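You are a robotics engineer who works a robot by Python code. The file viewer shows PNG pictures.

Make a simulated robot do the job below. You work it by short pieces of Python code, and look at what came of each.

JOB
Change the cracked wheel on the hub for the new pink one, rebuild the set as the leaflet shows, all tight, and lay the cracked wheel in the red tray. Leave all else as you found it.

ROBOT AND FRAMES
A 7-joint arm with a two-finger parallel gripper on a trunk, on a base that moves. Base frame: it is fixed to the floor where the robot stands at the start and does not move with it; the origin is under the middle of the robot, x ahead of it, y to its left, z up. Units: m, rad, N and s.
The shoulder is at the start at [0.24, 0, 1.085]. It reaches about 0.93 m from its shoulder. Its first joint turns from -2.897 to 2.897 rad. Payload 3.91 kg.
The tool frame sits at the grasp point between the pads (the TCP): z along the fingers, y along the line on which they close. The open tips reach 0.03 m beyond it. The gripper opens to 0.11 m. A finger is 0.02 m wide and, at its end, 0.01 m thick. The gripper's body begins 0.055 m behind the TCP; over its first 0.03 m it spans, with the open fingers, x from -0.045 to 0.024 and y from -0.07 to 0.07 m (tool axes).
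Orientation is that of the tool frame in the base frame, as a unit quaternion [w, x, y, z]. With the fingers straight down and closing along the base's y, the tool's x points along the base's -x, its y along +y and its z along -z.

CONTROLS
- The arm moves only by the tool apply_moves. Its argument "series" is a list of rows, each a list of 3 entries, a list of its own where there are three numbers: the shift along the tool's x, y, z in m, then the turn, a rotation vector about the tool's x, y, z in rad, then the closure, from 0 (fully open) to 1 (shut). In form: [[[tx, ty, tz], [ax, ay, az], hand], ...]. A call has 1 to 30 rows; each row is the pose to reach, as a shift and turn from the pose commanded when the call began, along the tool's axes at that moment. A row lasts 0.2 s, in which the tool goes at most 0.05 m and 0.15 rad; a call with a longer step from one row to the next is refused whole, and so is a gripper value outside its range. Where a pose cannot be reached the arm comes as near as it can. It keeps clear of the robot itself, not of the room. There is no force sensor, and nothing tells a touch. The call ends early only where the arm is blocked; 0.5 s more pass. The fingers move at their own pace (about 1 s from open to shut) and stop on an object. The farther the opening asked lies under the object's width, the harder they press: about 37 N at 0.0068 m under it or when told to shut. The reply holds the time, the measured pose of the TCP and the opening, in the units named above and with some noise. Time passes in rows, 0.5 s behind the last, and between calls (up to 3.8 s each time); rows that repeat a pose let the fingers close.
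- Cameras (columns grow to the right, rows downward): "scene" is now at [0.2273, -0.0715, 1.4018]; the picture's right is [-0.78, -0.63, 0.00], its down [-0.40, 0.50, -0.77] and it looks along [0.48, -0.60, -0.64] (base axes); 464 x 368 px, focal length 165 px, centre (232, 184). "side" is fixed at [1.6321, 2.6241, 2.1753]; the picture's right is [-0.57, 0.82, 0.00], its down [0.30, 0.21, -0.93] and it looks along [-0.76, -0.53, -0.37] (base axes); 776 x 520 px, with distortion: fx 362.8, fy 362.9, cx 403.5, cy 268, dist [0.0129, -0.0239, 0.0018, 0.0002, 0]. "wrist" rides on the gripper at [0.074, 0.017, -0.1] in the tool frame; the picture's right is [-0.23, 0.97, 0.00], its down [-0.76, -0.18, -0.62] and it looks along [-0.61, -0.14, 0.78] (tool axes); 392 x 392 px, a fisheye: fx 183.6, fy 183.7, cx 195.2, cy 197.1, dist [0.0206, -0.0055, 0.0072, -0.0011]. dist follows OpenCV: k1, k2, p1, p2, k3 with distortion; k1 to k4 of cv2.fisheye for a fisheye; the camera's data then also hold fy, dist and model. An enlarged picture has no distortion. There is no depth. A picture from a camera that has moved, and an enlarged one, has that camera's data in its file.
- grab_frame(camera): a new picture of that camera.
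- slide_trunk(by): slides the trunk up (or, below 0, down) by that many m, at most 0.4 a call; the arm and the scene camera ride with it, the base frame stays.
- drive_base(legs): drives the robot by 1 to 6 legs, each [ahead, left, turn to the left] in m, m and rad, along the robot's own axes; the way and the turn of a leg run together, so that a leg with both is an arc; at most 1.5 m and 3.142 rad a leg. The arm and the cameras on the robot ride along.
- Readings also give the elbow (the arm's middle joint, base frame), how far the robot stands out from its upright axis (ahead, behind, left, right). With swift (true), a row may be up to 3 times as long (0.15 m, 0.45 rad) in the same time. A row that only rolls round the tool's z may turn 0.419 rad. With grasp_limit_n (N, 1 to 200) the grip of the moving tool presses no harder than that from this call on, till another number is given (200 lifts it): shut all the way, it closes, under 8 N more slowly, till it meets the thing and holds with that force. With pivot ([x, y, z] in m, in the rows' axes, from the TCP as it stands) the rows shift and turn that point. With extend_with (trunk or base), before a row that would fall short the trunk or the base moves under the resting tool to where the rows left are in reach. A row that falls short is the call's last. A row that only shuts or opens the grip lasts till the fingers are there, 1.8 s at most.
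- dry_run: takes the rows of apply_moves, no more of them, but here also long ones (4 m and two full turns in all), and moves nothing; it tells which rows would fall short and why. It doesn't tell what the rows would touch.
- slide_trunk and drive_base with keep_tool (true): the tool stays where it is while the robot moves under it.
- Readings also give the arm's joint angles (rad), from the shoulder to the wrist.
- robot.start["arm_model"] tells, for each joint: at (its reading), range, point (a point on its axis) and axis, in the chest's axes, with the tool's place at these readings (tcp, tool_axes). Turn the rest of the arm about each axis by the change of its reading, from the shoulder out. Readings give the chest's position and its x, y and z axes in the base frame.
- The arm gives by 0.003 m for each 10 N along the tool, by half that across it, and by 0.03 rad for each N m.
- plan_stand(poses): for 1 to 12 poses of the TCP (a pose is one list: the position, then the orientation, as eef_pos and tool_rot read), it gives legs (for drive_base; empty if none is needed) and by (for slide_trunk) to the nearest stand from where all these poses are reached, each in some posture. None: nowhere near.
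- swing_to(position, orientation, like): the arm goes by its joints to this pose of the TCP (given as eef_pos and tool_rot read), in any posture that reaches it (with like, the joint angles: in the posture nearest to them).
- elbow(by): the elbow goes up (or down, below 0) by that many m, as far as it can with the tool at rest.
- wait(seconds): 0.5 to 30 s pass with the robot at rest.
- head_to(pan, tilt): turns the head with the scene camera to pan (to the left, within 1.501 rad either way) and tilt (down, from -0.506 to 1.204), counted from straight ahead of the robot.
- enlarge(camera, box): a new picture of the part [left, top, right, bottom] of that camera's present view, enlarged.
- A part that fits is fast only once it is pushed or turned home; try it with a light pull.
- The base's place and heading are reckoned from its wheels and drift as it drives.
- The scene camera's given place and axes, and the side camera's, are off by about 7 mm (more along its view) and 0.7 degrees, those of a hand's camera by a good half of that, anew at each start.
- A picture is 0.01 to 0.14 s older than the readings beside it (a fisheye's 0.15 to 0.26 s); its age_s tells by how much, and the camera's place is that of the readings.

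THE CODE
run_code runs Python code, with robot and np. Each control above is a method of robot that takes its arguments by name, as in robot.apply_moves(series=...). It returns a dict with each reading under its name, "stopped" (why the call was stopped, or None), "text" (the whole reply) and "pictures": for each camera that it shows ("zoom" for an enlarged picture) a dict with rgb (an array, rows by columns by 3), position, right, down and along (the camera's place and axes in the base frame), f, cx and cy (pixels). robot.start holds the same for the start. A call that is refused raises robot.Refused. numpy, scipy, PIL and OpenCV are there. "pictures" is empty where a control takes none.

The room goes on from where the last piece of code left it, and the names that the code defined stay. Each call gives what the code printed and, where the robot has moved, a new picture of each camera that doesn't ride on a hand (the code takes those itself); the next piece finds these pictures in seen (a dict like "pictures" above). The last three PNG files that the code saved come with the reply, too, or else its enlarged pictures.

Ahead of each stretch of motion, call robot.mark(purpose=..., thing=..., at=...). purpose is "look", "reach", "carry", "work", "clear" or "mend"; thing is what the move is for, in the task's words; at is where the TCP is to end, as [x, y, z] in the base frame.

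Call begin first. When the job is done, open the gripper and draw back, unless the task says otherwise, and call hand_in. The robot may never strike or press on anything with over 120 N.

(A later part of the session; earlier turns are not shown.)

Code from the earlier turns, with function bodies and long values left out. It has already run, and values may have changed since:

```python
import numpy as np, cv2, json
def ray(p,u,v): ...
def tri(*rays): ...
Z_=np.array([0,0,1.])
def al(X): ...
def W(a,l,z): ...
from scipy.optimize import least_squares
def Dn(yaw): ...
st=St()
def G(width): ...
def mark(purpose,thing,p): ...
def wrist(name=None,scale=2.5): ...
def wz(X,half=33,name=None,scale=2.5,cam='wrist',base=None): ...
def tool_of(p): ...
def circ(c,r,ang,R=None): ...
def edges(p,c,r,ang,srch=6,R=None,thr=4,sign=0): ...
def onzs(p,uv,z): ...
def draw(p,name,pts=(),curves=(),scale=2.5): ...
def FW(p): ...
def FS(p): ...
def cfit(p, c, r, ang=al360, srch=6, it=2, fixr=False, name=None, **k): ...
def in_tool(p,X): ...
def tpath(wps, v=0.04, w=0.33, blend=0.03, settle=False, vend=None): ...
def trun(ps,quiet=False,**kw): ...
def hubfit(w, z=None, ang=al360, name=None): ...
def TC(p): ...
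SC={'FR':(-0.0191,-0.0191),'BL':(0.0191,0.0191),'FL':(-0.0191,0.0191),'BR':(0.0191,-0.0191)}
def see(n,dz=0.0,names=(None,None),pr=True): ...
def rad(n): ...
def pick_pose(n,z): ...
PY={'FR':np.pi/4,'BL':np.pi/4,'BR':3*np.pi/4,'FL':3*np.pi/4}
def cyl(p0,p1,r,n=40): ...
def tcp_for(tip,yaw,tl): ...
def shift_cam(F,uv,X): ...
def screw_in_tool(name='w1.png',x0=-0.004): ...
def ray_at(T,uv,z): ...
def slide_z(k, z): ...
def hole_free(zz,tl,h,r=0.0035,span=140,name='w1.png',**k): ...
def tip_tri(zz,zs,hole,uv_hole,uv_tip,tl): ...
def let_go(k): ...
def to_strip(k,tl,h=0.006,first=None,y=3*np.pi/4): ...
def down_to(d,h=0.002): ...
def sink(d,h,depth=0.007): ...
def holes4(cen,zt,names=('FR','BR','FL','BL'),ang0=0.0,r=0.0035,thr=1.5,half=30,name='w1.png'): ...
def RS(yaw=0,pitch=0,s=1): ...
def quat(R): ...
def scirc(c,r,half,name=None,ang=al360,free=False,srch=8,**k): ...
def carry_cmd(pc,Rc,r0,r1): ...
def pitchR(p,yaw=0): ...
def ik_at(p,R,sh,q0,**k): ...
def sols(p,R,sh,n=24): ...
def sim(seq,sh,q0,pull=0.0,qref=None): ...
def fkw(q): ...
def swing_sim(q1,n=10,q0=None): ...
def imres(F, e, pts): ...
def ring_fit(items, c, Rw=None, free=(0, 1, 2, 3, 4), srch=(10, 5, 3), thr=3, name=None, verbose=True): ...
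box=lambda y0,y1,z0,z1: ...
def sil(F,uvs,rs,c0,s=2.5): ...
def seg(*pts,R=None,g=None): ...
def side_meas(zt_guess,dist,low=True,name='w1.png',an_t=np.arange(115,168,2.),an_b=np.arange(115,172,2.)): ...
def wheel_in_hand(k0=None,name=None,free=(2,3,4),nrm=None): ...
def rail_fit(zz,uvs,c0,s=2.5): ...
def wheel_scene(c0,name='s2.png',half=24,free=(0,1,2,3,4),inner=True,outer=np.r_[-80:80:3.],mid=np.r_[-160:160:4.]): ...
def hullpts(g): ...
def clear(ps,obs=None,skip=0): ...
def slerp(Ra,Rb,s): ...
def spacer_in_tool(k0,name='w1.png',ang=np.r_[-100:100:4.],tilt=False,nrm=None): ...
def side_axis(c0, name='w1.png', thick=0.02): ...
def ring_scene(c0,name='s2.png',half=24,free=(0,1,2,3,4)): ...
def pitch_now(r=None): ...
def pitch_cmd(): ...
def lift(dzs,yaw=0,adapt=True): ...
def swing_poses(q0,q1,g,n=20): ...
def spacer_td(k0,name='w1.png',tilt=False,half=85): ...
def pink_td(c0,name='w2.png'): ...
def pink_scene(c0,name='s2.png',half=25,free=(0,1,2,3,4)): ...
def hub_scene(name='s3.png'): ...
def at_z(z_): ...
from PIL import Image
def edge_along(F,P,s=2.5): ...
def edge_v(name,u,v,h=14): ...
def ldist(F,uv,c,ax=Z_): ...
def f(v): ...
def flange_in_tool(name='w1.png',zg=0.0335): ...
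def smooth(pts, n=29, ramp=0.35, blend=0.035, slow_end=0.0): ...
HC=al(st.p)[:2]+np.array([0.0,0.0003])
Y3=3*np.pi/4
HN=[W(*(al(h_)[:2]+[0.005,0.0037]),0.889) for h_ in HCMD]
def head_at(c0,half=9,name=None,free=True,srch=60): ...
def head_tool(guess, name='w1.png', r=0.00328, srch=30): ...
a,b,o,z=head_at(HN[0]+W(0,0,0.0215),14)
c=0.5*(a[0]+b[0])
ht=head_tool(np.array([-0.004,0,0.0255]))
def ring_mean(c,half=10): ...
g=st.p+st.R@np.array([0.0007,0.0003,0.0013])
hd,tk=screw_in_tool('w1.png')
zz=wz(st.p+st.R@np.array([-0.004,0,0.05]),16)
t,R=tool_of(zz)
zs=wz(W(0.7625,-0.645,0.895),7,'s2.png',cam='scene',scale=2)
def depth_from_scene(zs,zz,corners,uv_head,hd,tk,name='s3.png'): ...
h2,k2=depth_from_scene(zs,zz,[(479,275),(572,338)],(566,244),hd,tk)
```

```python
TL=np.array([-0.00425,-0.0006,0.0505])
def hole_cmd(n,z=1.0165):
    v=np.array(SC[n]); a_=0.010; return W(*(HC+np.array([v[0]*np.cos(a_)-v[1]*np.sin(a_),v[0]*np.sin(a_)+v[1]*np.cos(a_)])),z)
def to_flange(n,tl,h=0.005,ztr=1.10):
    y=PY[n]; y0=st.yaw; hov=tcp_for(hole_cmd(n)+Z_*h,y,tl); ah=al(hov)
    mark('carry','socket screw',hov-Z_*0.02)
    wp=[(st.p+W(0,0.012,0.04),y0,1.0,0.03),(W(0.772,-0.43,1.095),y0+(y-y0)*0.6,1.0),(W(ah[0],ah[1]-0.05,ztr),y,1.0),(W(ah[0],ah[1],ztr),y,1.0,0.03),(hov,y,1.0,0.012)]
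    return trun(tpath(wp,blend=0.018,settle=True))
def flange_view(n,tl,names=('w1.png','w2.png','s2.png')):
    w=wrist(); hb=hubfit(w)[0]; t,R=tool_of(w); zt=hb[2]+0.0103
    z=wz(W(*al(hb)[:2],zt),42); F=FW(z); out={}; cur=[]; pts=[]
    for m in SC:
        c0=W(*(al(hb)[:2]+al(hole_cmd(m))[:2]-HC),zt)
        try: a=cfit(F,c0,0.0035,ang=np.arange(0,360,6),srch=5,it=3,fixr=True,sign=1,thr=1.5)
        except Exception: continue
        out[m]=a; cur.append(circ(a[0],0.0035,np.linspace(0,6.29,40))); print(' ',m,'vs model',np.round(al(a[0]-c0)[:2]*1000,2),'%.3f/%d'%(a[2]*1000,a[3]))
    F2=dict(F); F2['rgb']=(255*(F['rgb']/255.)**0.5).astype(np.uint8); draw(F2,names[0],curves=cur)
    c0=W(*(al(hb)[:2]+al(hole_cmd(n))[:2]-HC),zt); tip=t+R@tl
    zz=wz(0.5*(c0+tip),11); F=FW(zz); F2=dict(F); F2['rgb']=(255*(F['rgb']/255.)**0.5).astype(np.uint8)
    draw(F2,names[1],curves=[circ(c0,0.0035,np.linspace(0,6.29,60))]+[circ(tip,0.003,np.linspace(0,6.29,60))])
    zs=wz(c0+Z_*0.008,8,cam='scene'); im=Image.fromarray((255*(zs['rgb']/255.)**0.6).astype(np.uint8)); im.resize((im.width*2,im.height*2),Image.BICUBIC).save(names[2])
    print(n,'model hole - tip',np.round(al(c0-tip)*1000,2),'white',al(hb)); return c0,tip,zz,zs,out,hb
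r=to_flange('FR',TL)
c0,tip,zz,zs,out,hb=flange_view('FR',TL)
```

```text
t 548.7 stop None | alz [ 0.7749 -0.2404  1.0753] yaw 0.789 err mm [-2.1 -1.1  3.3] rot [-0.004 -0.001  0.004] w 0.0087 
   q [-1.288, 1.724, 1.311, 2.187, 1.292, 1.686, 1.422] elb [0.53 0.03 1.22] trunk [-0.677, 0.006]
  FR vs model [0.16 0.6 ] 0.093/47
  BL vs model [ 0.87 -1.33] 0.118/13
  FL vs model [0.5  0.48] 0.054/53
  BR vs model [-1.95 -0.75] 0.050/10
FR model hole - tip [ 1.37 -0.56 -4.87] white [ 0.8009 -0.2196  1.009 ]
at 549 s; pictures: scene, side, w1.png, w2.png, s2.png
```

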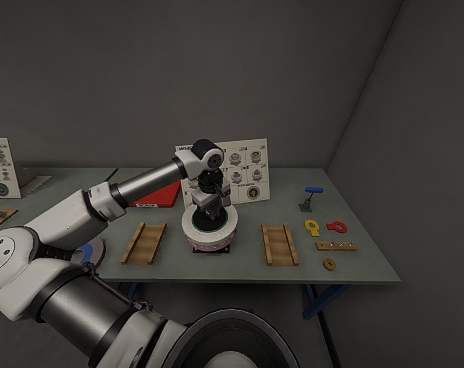

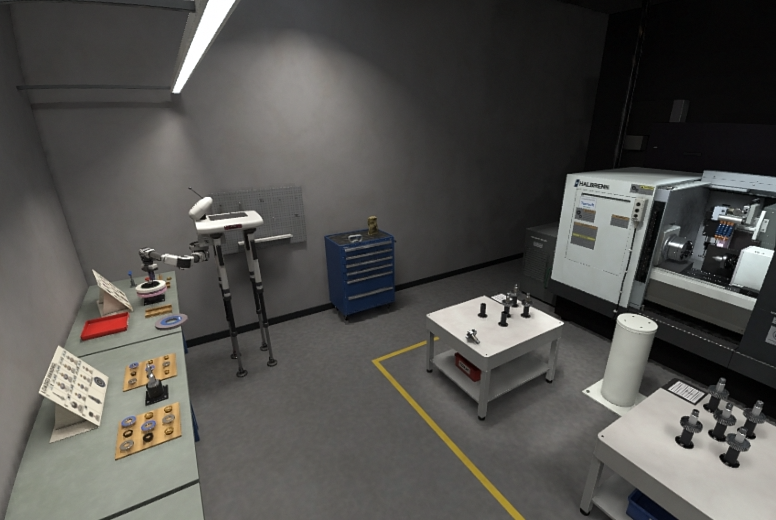

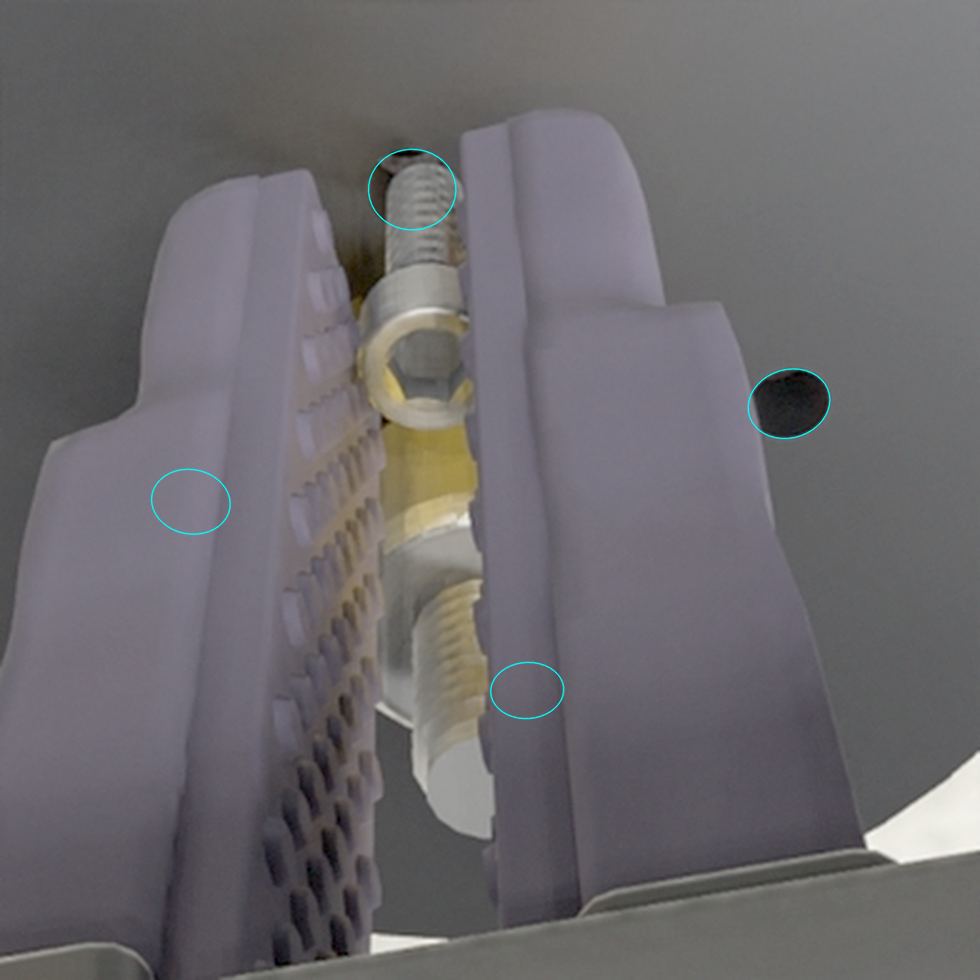

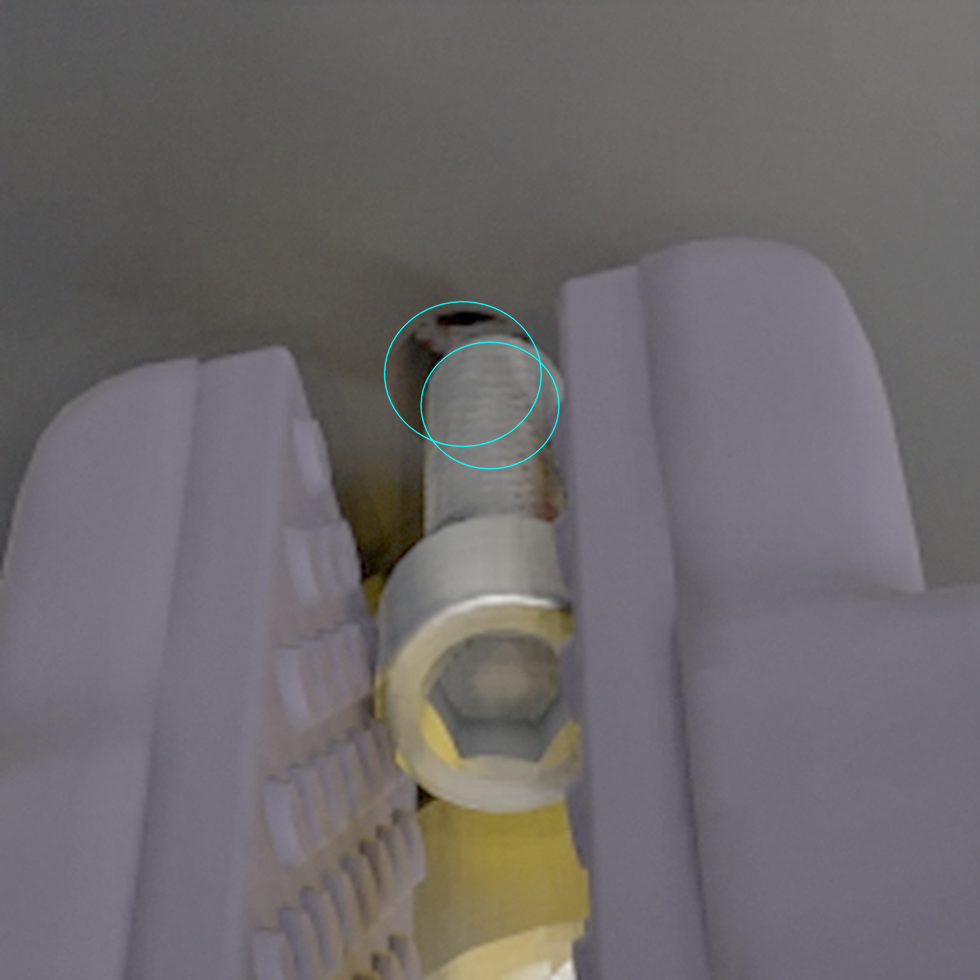

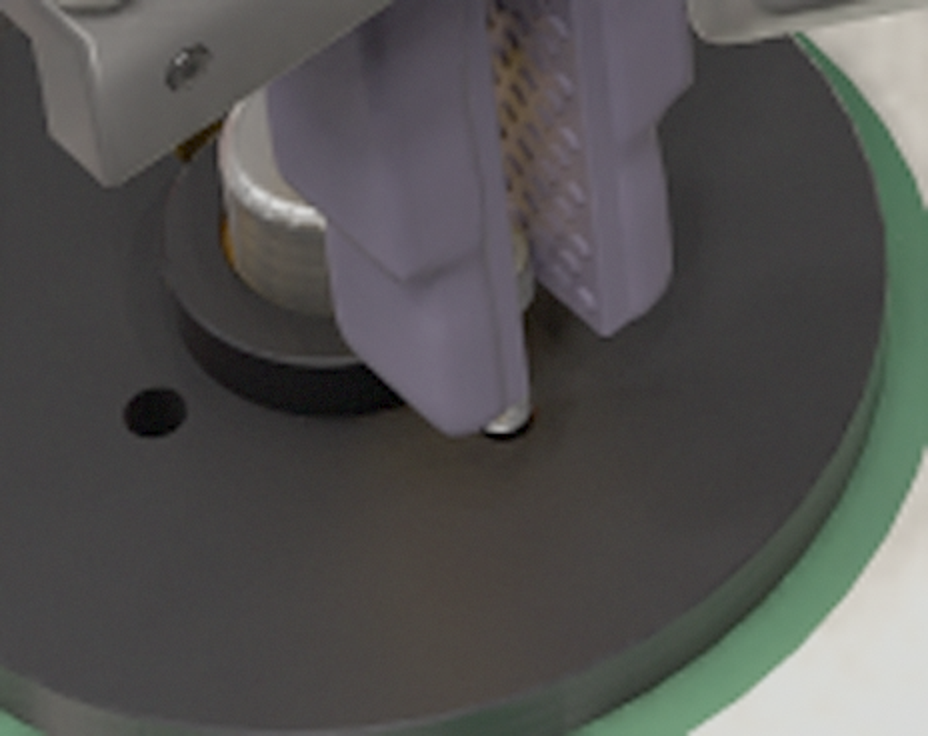

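```python
def tip_fit(zz,tl,ang=np.r_[-95:50:4],r=0.00295,sign=0,srch=8):
    T=TC(zz); I=np.eye(3); k=tl.copy()
    for sr in (srch,4,3):
        e=edges(T,k,r,np.radians(ang),sr,R=I,thr=1.5,**({'sign':sign} if sign else {}))
        s=least_squares(lambda v:np.linalg.norm(onzs(T,e,k[2])[:,:2]-v,axis=1)-r,k[:2],loss='cauchy',f_scale=0.0001,x_scale=1e-3); k[:2]=s.x
    return k,e
def gam(F,g=0.5): F2=dict(F); F2['rgb']=(255*(F['rgb']/255.)**g).astype(np.uint8); return F2
def both(zz,c0,tl,hang=np.r_[-100:35:4],name='w2.png'):
    t,R=tool_of(zz); T=TC(zz); I=np.eye(3); k,e=tip_fit(zz,tl,sign=-1); c=R.T@(c0-t); T2=gam(T)
    for sr in (5,3,3):
        e2=edges(T2,c,0.0035,np.radians(hang),sr,R=I,thr=1.0,sign=1)
        s=least_squares(lambda v:np.linalg.norm(onzs(T,e2,c[2])[:,:2]-v,axis=1)-0.0035,c[:2],loss='cauchy',f_scale=0.0001,x_scale=1e-3); c[:2]=s.x
    draw(T2,name,[e[::2],e2[::2]],[circ(k,0.00295,np.linspace(0,6.29,50),I),circ(c,0.0035,np.linspace(0,6.29,50),I)])
    d=R@(c-k); print('tip',np.round(k*1000,2),'hole',np.round(c*1000,2),'hole-tip',np.round(al(d)*1000,2),'hole vs given',np.round(al(t+R@c-c0)*1000,2)); return d,k
d,k=both(zz,c0+W(0.00035,0.00045,0),TL)
```

```text
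tip [-3.99 -0.32 50.5 ] hole [-5.32 -1.77 55.37] hole-tip [ 1.98 -0.09 -4.87] hole vs given [-0.13  0.03 -0.  ]
at 549 s; pictures: w2.png
```

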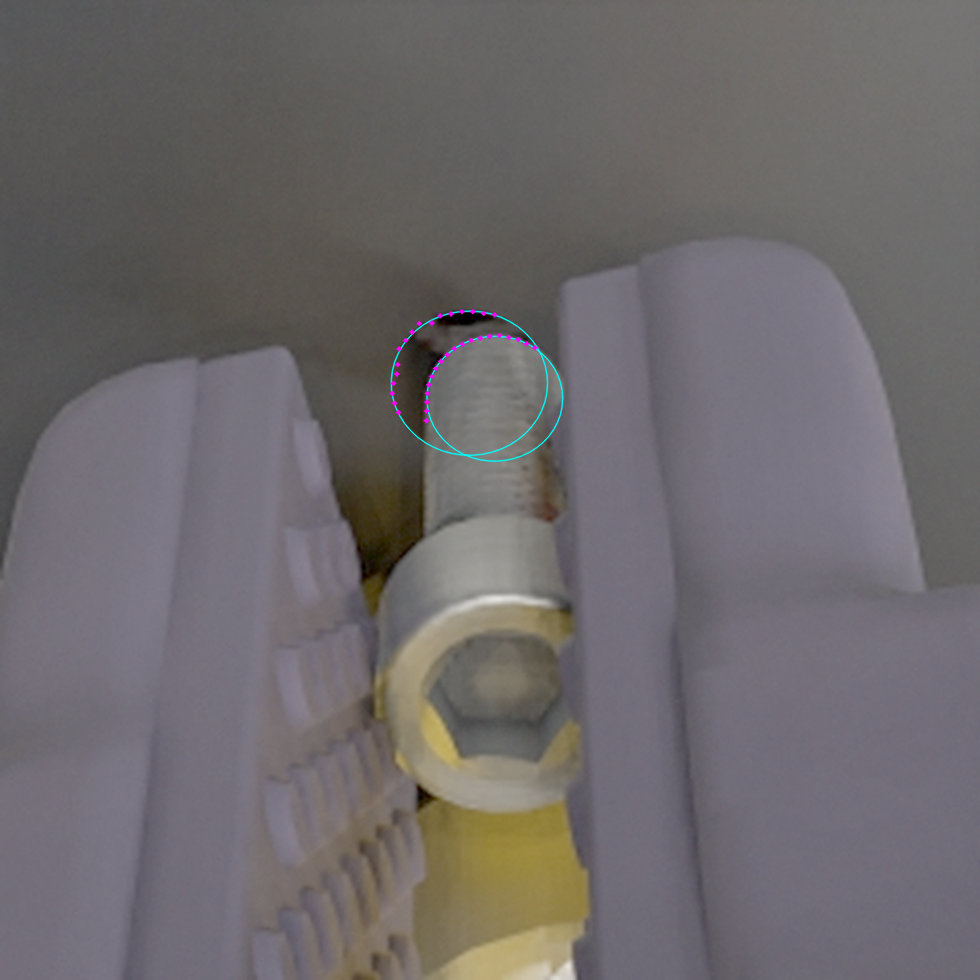

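```python
TL=k.copy(); TL[1]=-0.0004
def feed(d,zs_):
    g=st.p+d; y=st.yaw
    return trun([(g+Z_*z,y,1.0) for z in zs_]),g
mark('work','socket screw',st.p+d-Z_*0.015)
r,g=feed(d,(0.0035,0.002,0.0007,-0.001,-0.003,-0.0045))
hd,tk=screw_in_tool('w1.png')
w=wrist(); hb=hubfit(w)[0]; print('flange top in tool z',in_tool(w,hb+Z_*0.0103)[2])
zs=wz(hole_cmd('FR')+Z_*0.008,8,'s2.png',cam='scene',scale=2)
```

```text
t 550.1 stop None | alz [ 0.7774 -0.2412  1.064 ] yaw 0.789 err mm [-1.6 -1.8  1.4] rot [-0.004 -0.001  0.004] w 0.0087 
   q [-1.283, 1.714, 1.333, 2.187, 1.314, 1.674, 1.422] elb [0.54 0.03 1.22] trunk [-0.677, 0.006]
head [-3.73  0.36 25.5 ] 29 7.760832842782905e-05 tip [-4.97 -0.5  51.5 ] 32 6.128863199798395e-05
flange top in tool z 0.04625537943594143
at 550 s; pictures: scene, side, w1.png, s2.png
```

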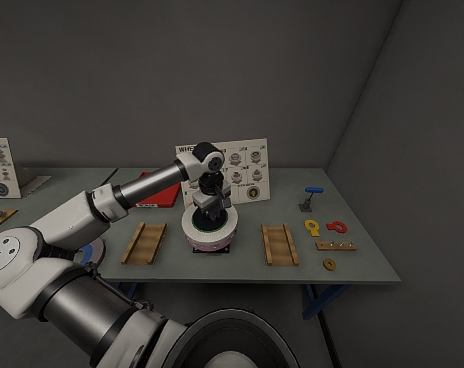

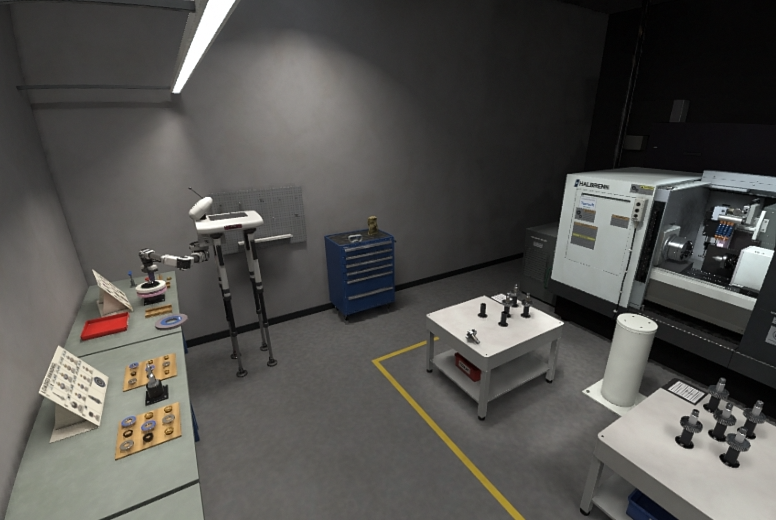

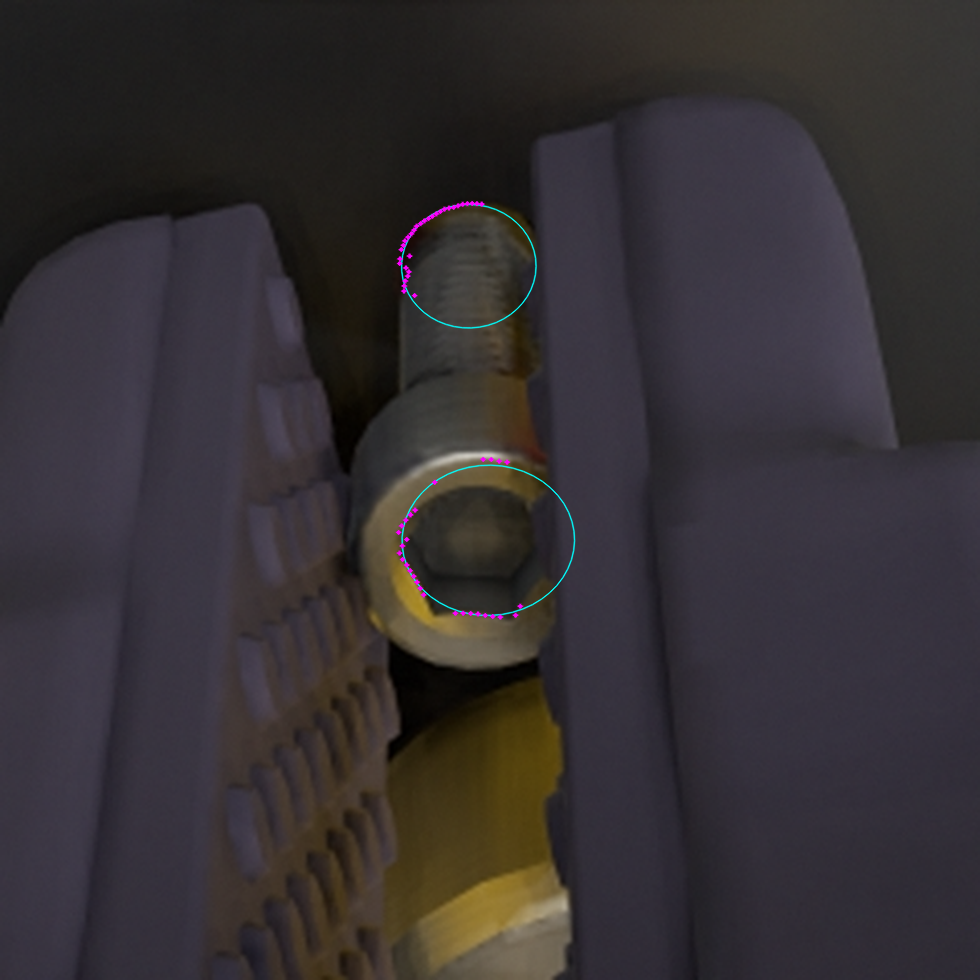

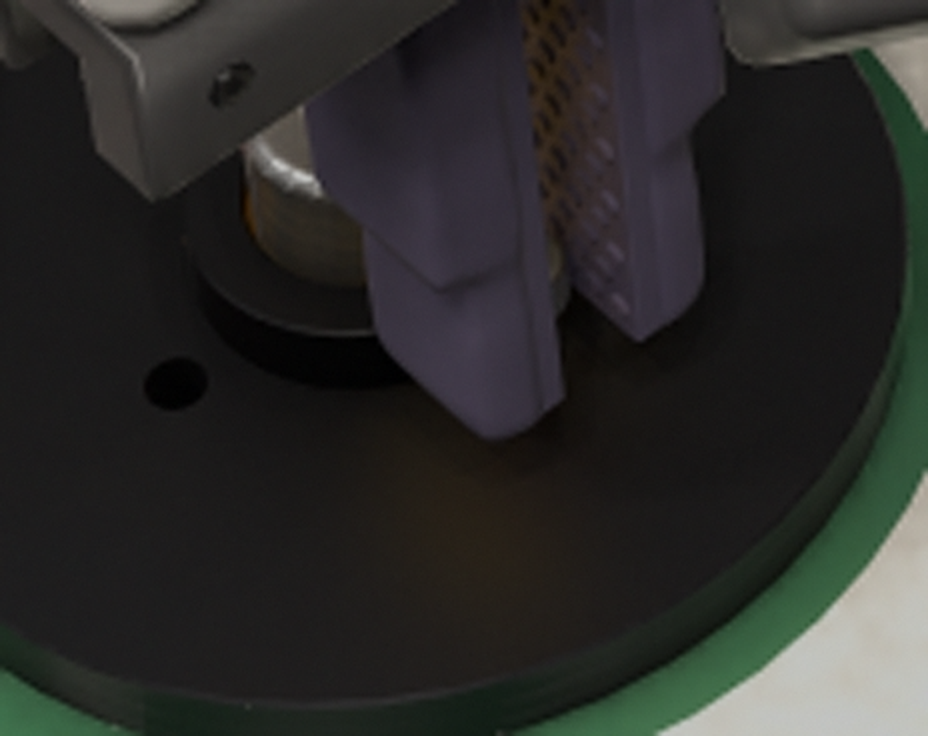

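```python
y=st.yaw
r=trun([(g-Z_*z,y,1.0) for z in (0.0075,0.011,0.0138,0.0155)])
zz=wz(st.p+st.R@np.array([-0.004,0,0.038]),16,'w1.png')
w=wrist(); hb=hubfit(w)[0]; print('flange top in tool z',in_tool(w,hb+Z_*0.0103)[2])
mark('clear','socket screw',st.p+Z_*0.03)
r=trun([(st.p.copy(),y,G(0.02))],quiet=True)
e=see('FR',0.004,names=('w2.png',None))
```

```text
t 551.4 stop None | alz [ 0.7785 -0.2396  1.0532] yaw 0.791 err mm [-0.5 -0.1  1.6] rot [-0.004  0.002  0.006] w 0.0087 
   q [-1.285, 1.702, 1.358, 2.196, 1.337, 1.662, 1.422] elb [0.54 0.03 1.22] trunk [-0.677, 0.006]
flange top in tool z 0.03409866116948813
FR socket-tip mm [-1.28  0.42 65.53] model [-1.65  0.6  65.53] rise? 4.4 fit 0.01/34 white [ 0.8006 -0.2193  1.0095] tool-cmd [ 1.8 -1.2  2.2] tilt [-0.0027  0.0002  0.0029]
at 552 s; pictures: scene, side, w1.png, w2.png
```

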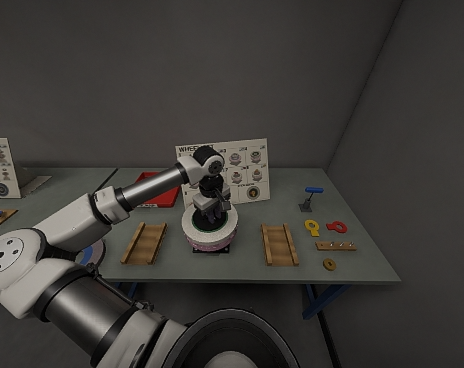

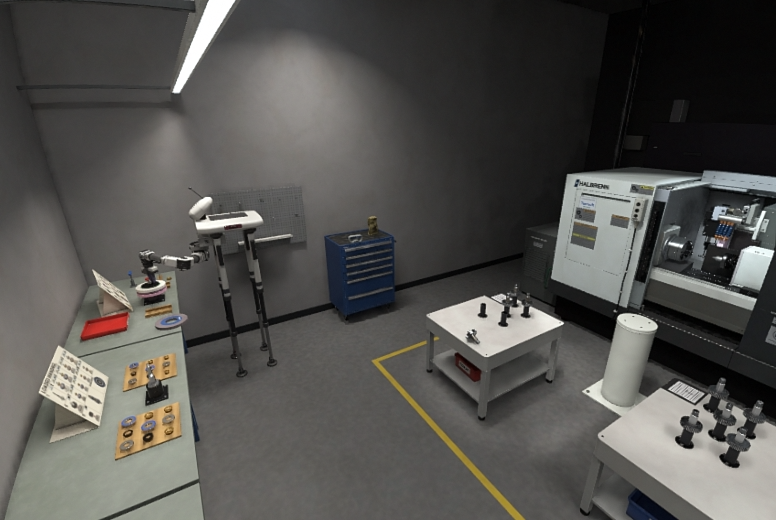

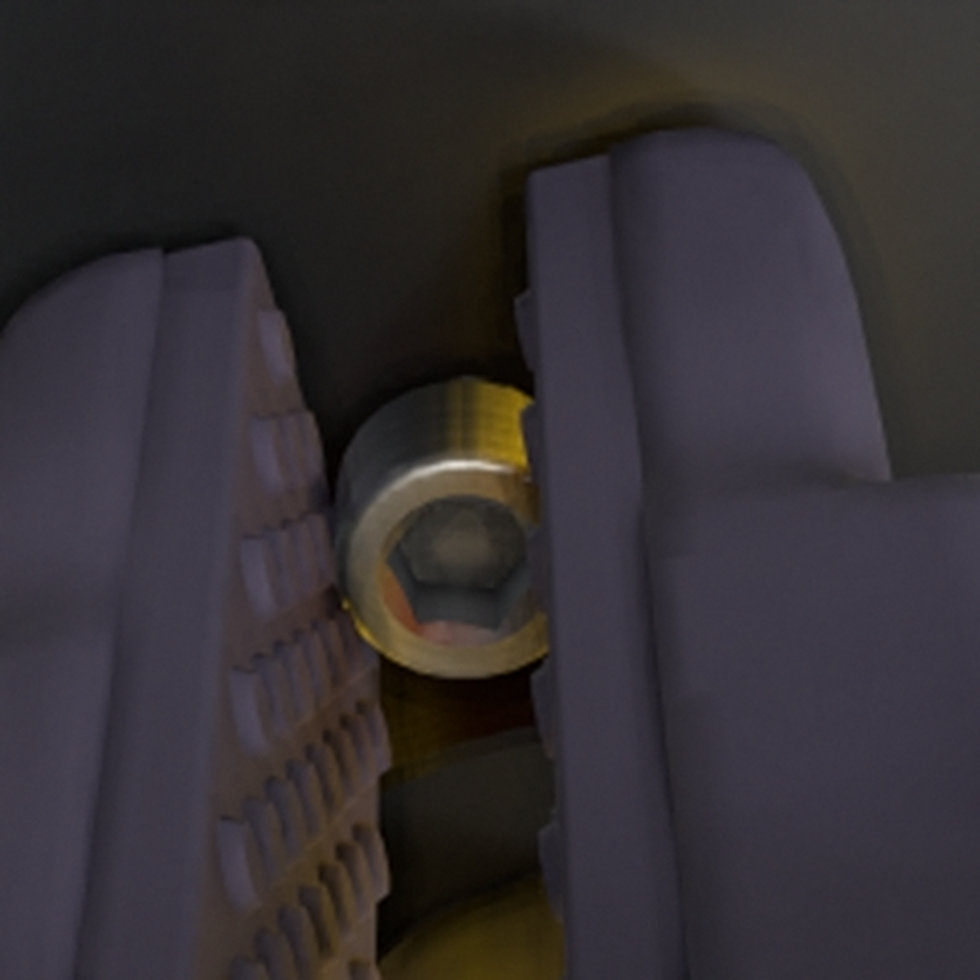

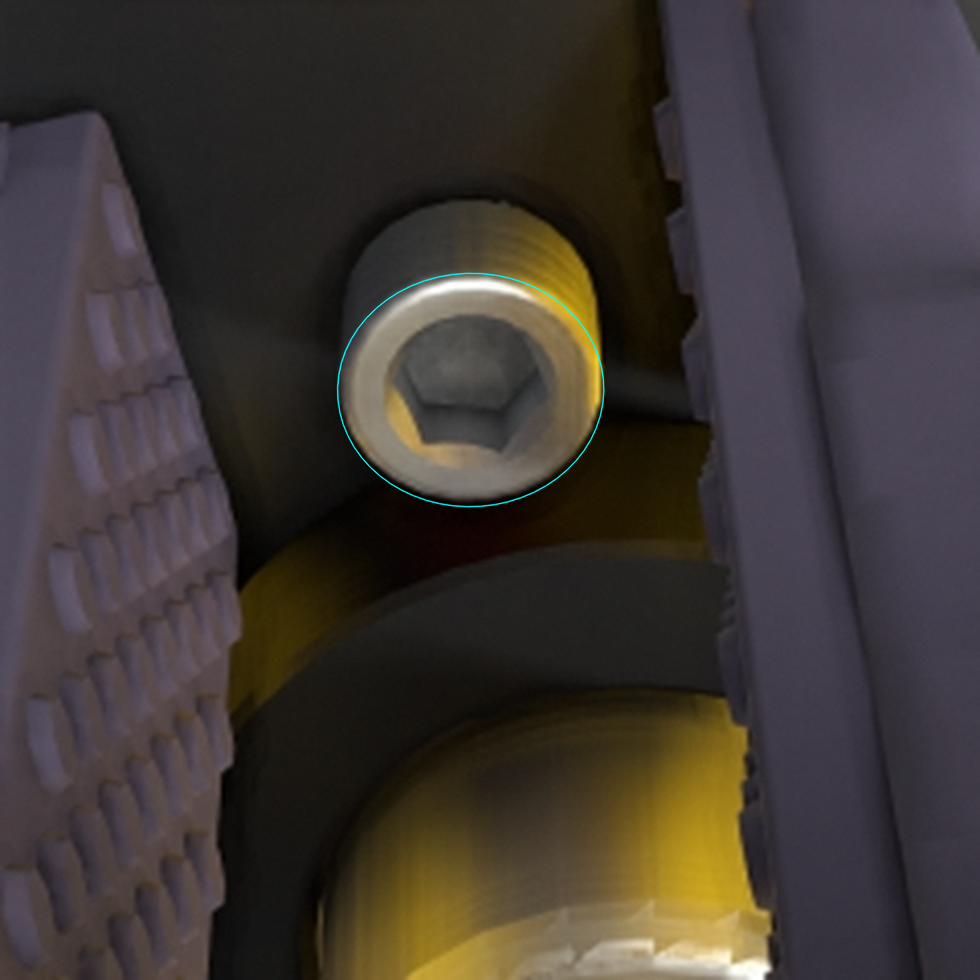

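```python
oz=TC(wrist())['position'][2]; RMEAN=0.03150875*(0.02595-oz); print(RMEAN)
HD0=W(0.766,-0.6477,0.9308)+Dn(Y3)@h2
HD=[HD0+W(da,dl,0) for da,dl in [(0,0),(0.0001,-0.0357),(-0.0001,-0.0721),(0.0001,-0.108)]]
def to_head(k,x0,first):
    g=tcp_for(HD[k],Y3,np.array([x0,0,0.0255])); y0=st.yaw; gg=G(0.022)
    mark('reach','socket screw',g)
    wp=first+[(W(0.772,-0.42,1.085),y0+(Y3-y0)*0.45,gg),(g+W(0,0.04,0.07),Y3,gg),(g+Z_*0.025,Y3,gg,0.025),(g,Y3,gg,0.010)]
    return trun(tpath(wp,blend=0.018,settle=True))
def head_depth(x0):
    ht=head_tool(np.array([x0,0,0.0255])); o=ring_mean(ht); ang=(o[0][1]+o[1][1])/2/(ht[2]-oz); c=slide_z(o[0][0],oz+RMEAN/ang); print('head',np.round(c*1000,2)); return c
p0=st.p.copy()
r=to_head(1,-0.004,[(p0+Z_*0.02,st.yaw,G(0.021),0.015),(p0+W(0,-0.04,0.04),st.yaw,G(0.022))])
hc_=head_depth(-0.004)
```

```text
0.0038309183865377207
t 556.7 stop None | alz [ 0.7647 -0.683   0.935 ] yaw 2.357 err mm [-1.4  0.2  3.3] rot [0.002 0.002 0.001] w 0.0225 
   q [-0.017, 1.766, 1.803, 1.723, 1.405, 1.316, -0.871] elb [ 0.76 -0.33  1.23] trunk [-0.677, 0.006]
head in tool [-3.73  0.65 25.03] 72 res 0.0101
rings [-3.73  0.65 25.03] 3.277758702720542 4.443737845228092 mean 3.860748273974317 angular 0.03199513781494704
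head [-3.19  0.76 24.1 ]
at 557 s; pictures: scene, side, w1.png
```

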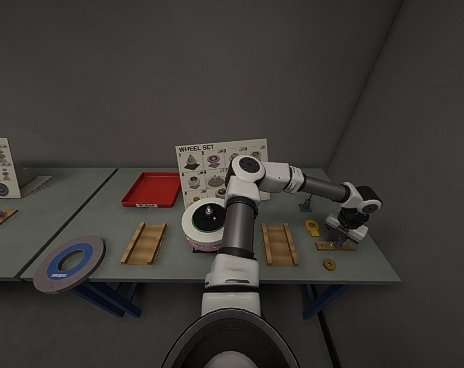

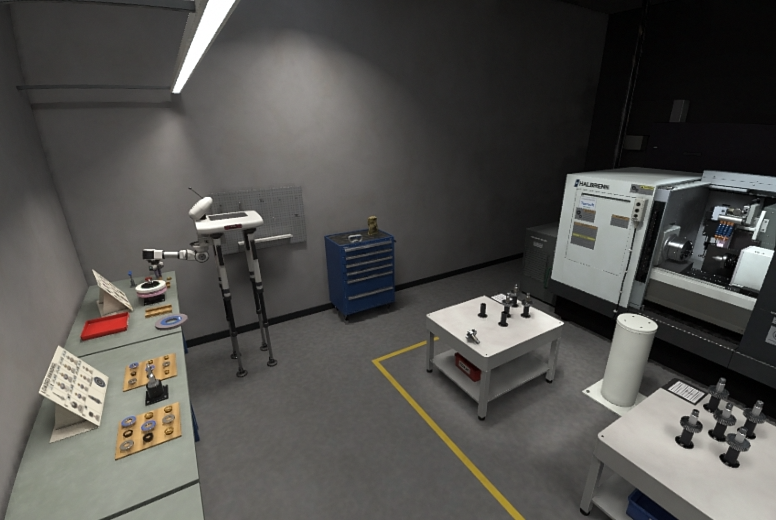

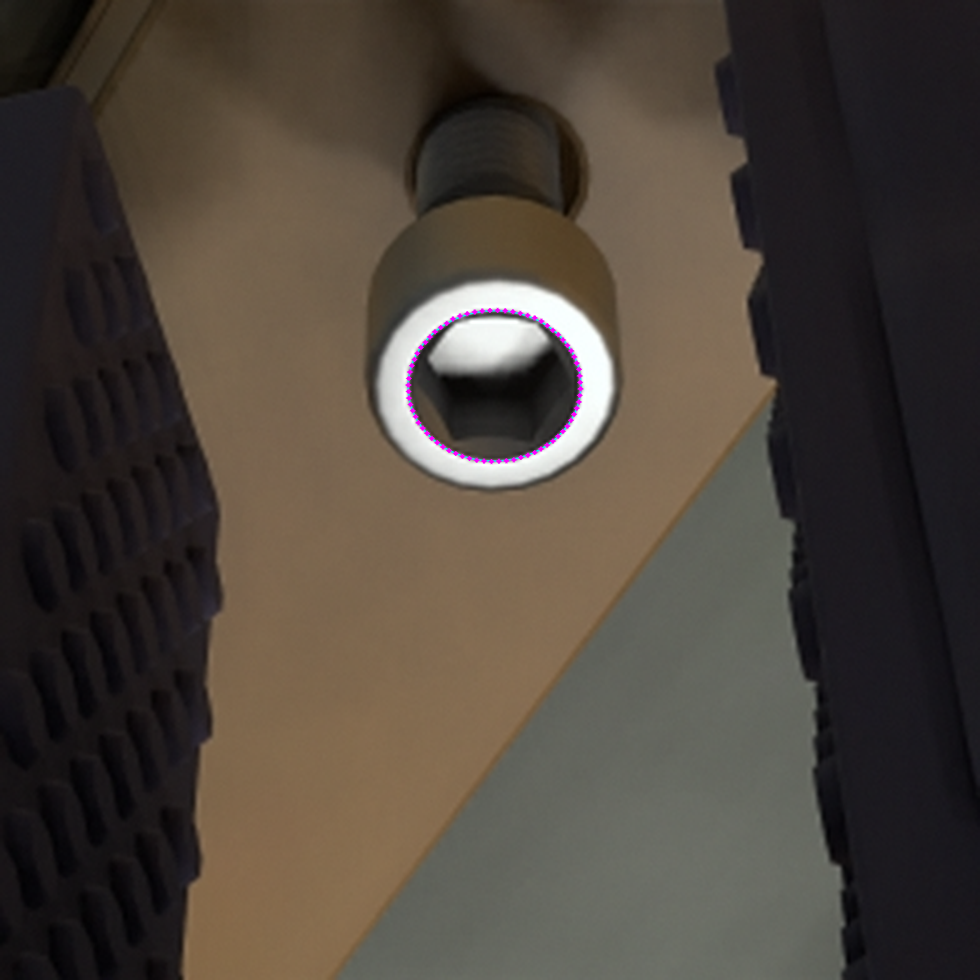

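```python
def grip_screw(hc_,x0,n):
    g=st.p+st.R@(hc_-np.array([x0,-0.00015,0.025]))
    r=trun([(g,Y3,G(0.016)),(g,Y3,1.0)],grasp_limit_n=15,quiet=True); assert 0.008<r['gripper_width']<0.0105,r['gripper_width']
    mark('carry','socket screw',pick_pose(n,1.051))
    r=trun([(g+Z_*dz,Y3,1.0) for dz in (0.002,0.006,0.011,0.015,0.016)])
    hd,tk=screw_in_tool('w1.png',x0=x0)
    zz=wz(st.p+st.R@np.array([x0,0,0.05]),16)
    zs=wz(st.p+st.R@np.array([x0,0,0.04])+W(-0.001,0.002,0),7,'s2.png',cam='scene',scale=2)
    return hd,tk,zz,zs
hd,tk,zz,zs=grip_screw(hc_,-0.0042,'BR')
```

```text
t 559.3 stop None | alz [ 0.7663 -0.6849  0.9512] yaw 2.357 err mm [ 0.1 -0.4  2.7] rot [0.    0.    0.001] w 0.0091 
   q [-0.017, 1.787, 1.778, 1.717, 1.381, 1.337, -0.864] elb [ 0.76 -0.33  1.23] trunk [-0.677, 0.006]
head [-5.9  -0.11 25.5 ] 47 1.8840816258101478e-05 tip [-5.68 -0.48 51.5 ] 31 2.554259836651208e-05
at 559 s; pictures: scene, side, w1.png, s2.png
```

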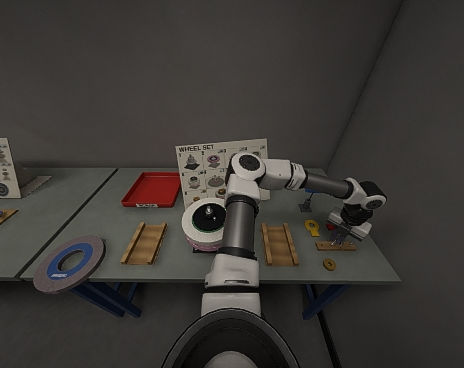

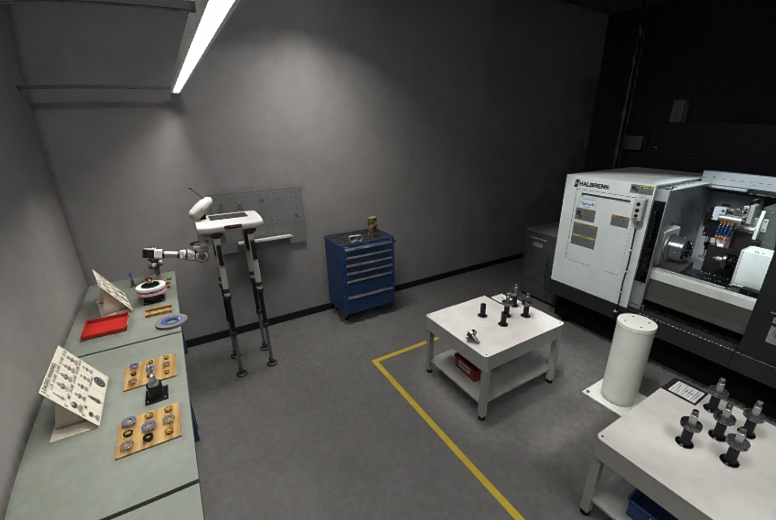

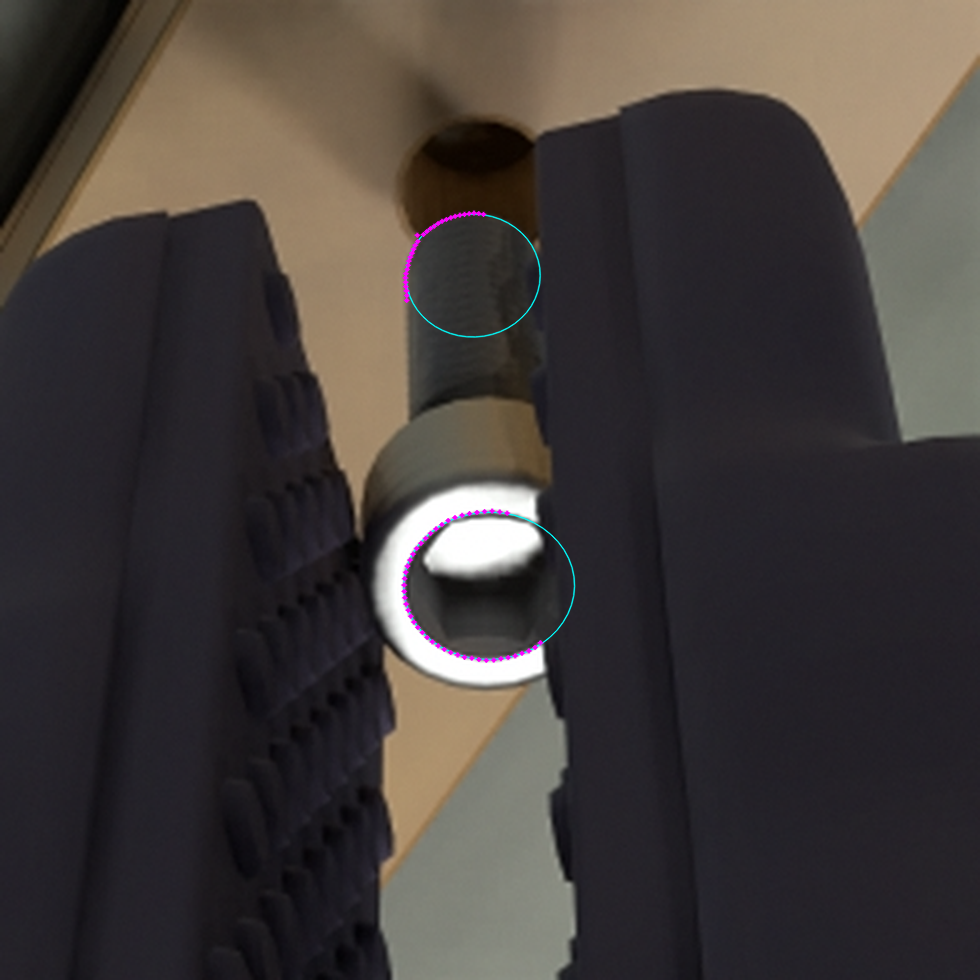

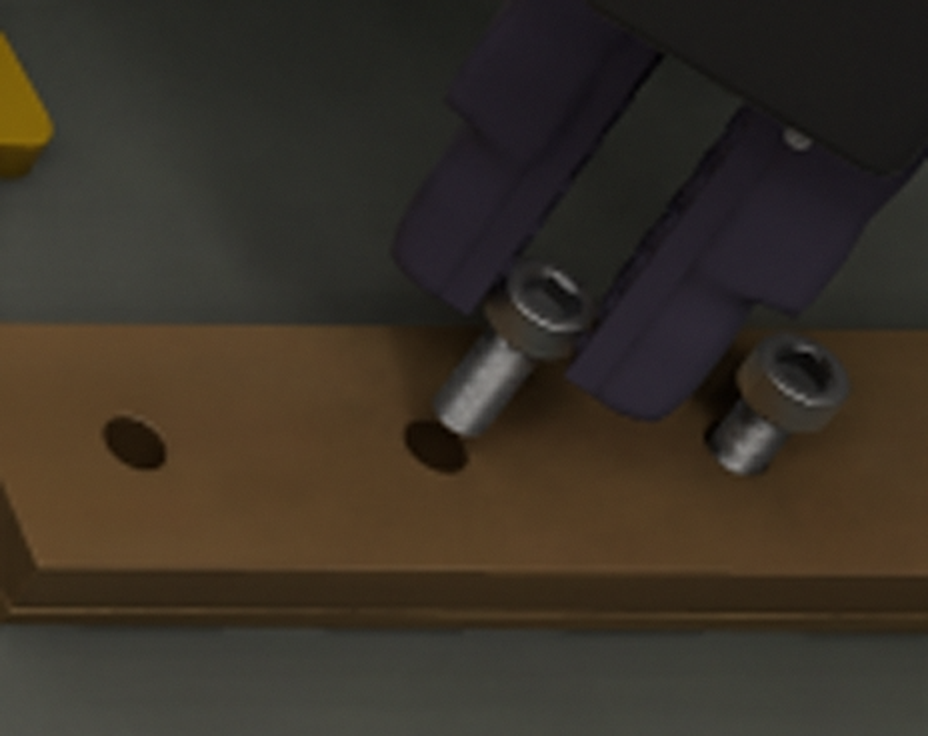

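```python
h2,k2=depth_from_scene(zs,zz,[(469,316),(566,377)],(551,299),hd,tk)
TL=k2+np.array([0.0002,0.00015,-0.0001])
OFFM=W(0.0003,0.00045,0)
r=to_flange('BR',TL+Dn(Y3).T@W(-0.001,0,0))
c0,tip,zz,zs,out,hb=flange_view('BR',TL,names=('w1.png','w2.png','s2.png'))
d,k=both(zz,c0+OFFM,TL)
```

```text
head [-5.97 -0.1  25.61] tip [-5.74 -0.49 51.61] [2.3304145715940767e-05, 2.3304145715891467e-05]
t 563.1 stop None | alz [ 0.8227 -0.239   1.0742] yaw 2.354 err mm [-0.7  1.6  1.2] rot [ 0.     0.002 -0.002] w 0.0091 
   q [-1.199, 1.782, 1.375, 2.033, 1.293, 1.649, -0.075] elb [0.57 0.01 1.24] trunk [-0.677, 0.006]
  FR vs model [-0.55 -0.7 ] 0.229/32
  BL vs model [-0.99 -0.97] 0.114/16
  FL vs model [-0.77 -0.05] 0.124/9
  BR vs model [0.47 0.22] 0.052/35
BR model hole - tip [-1.79 -1.66 -5.06] white [ 0.7986 -0.2185  1.0069]
tip [-5.67 -0.33 51.51] hole [-5.36  1.61 56.58] hole-tip [-1.16 -1.58 -5.06] hole vs given [ 0.22 -0.29 -0.  ]
at 563 s; pictures: scene, side, w1.png, s2.png, w2.png
```

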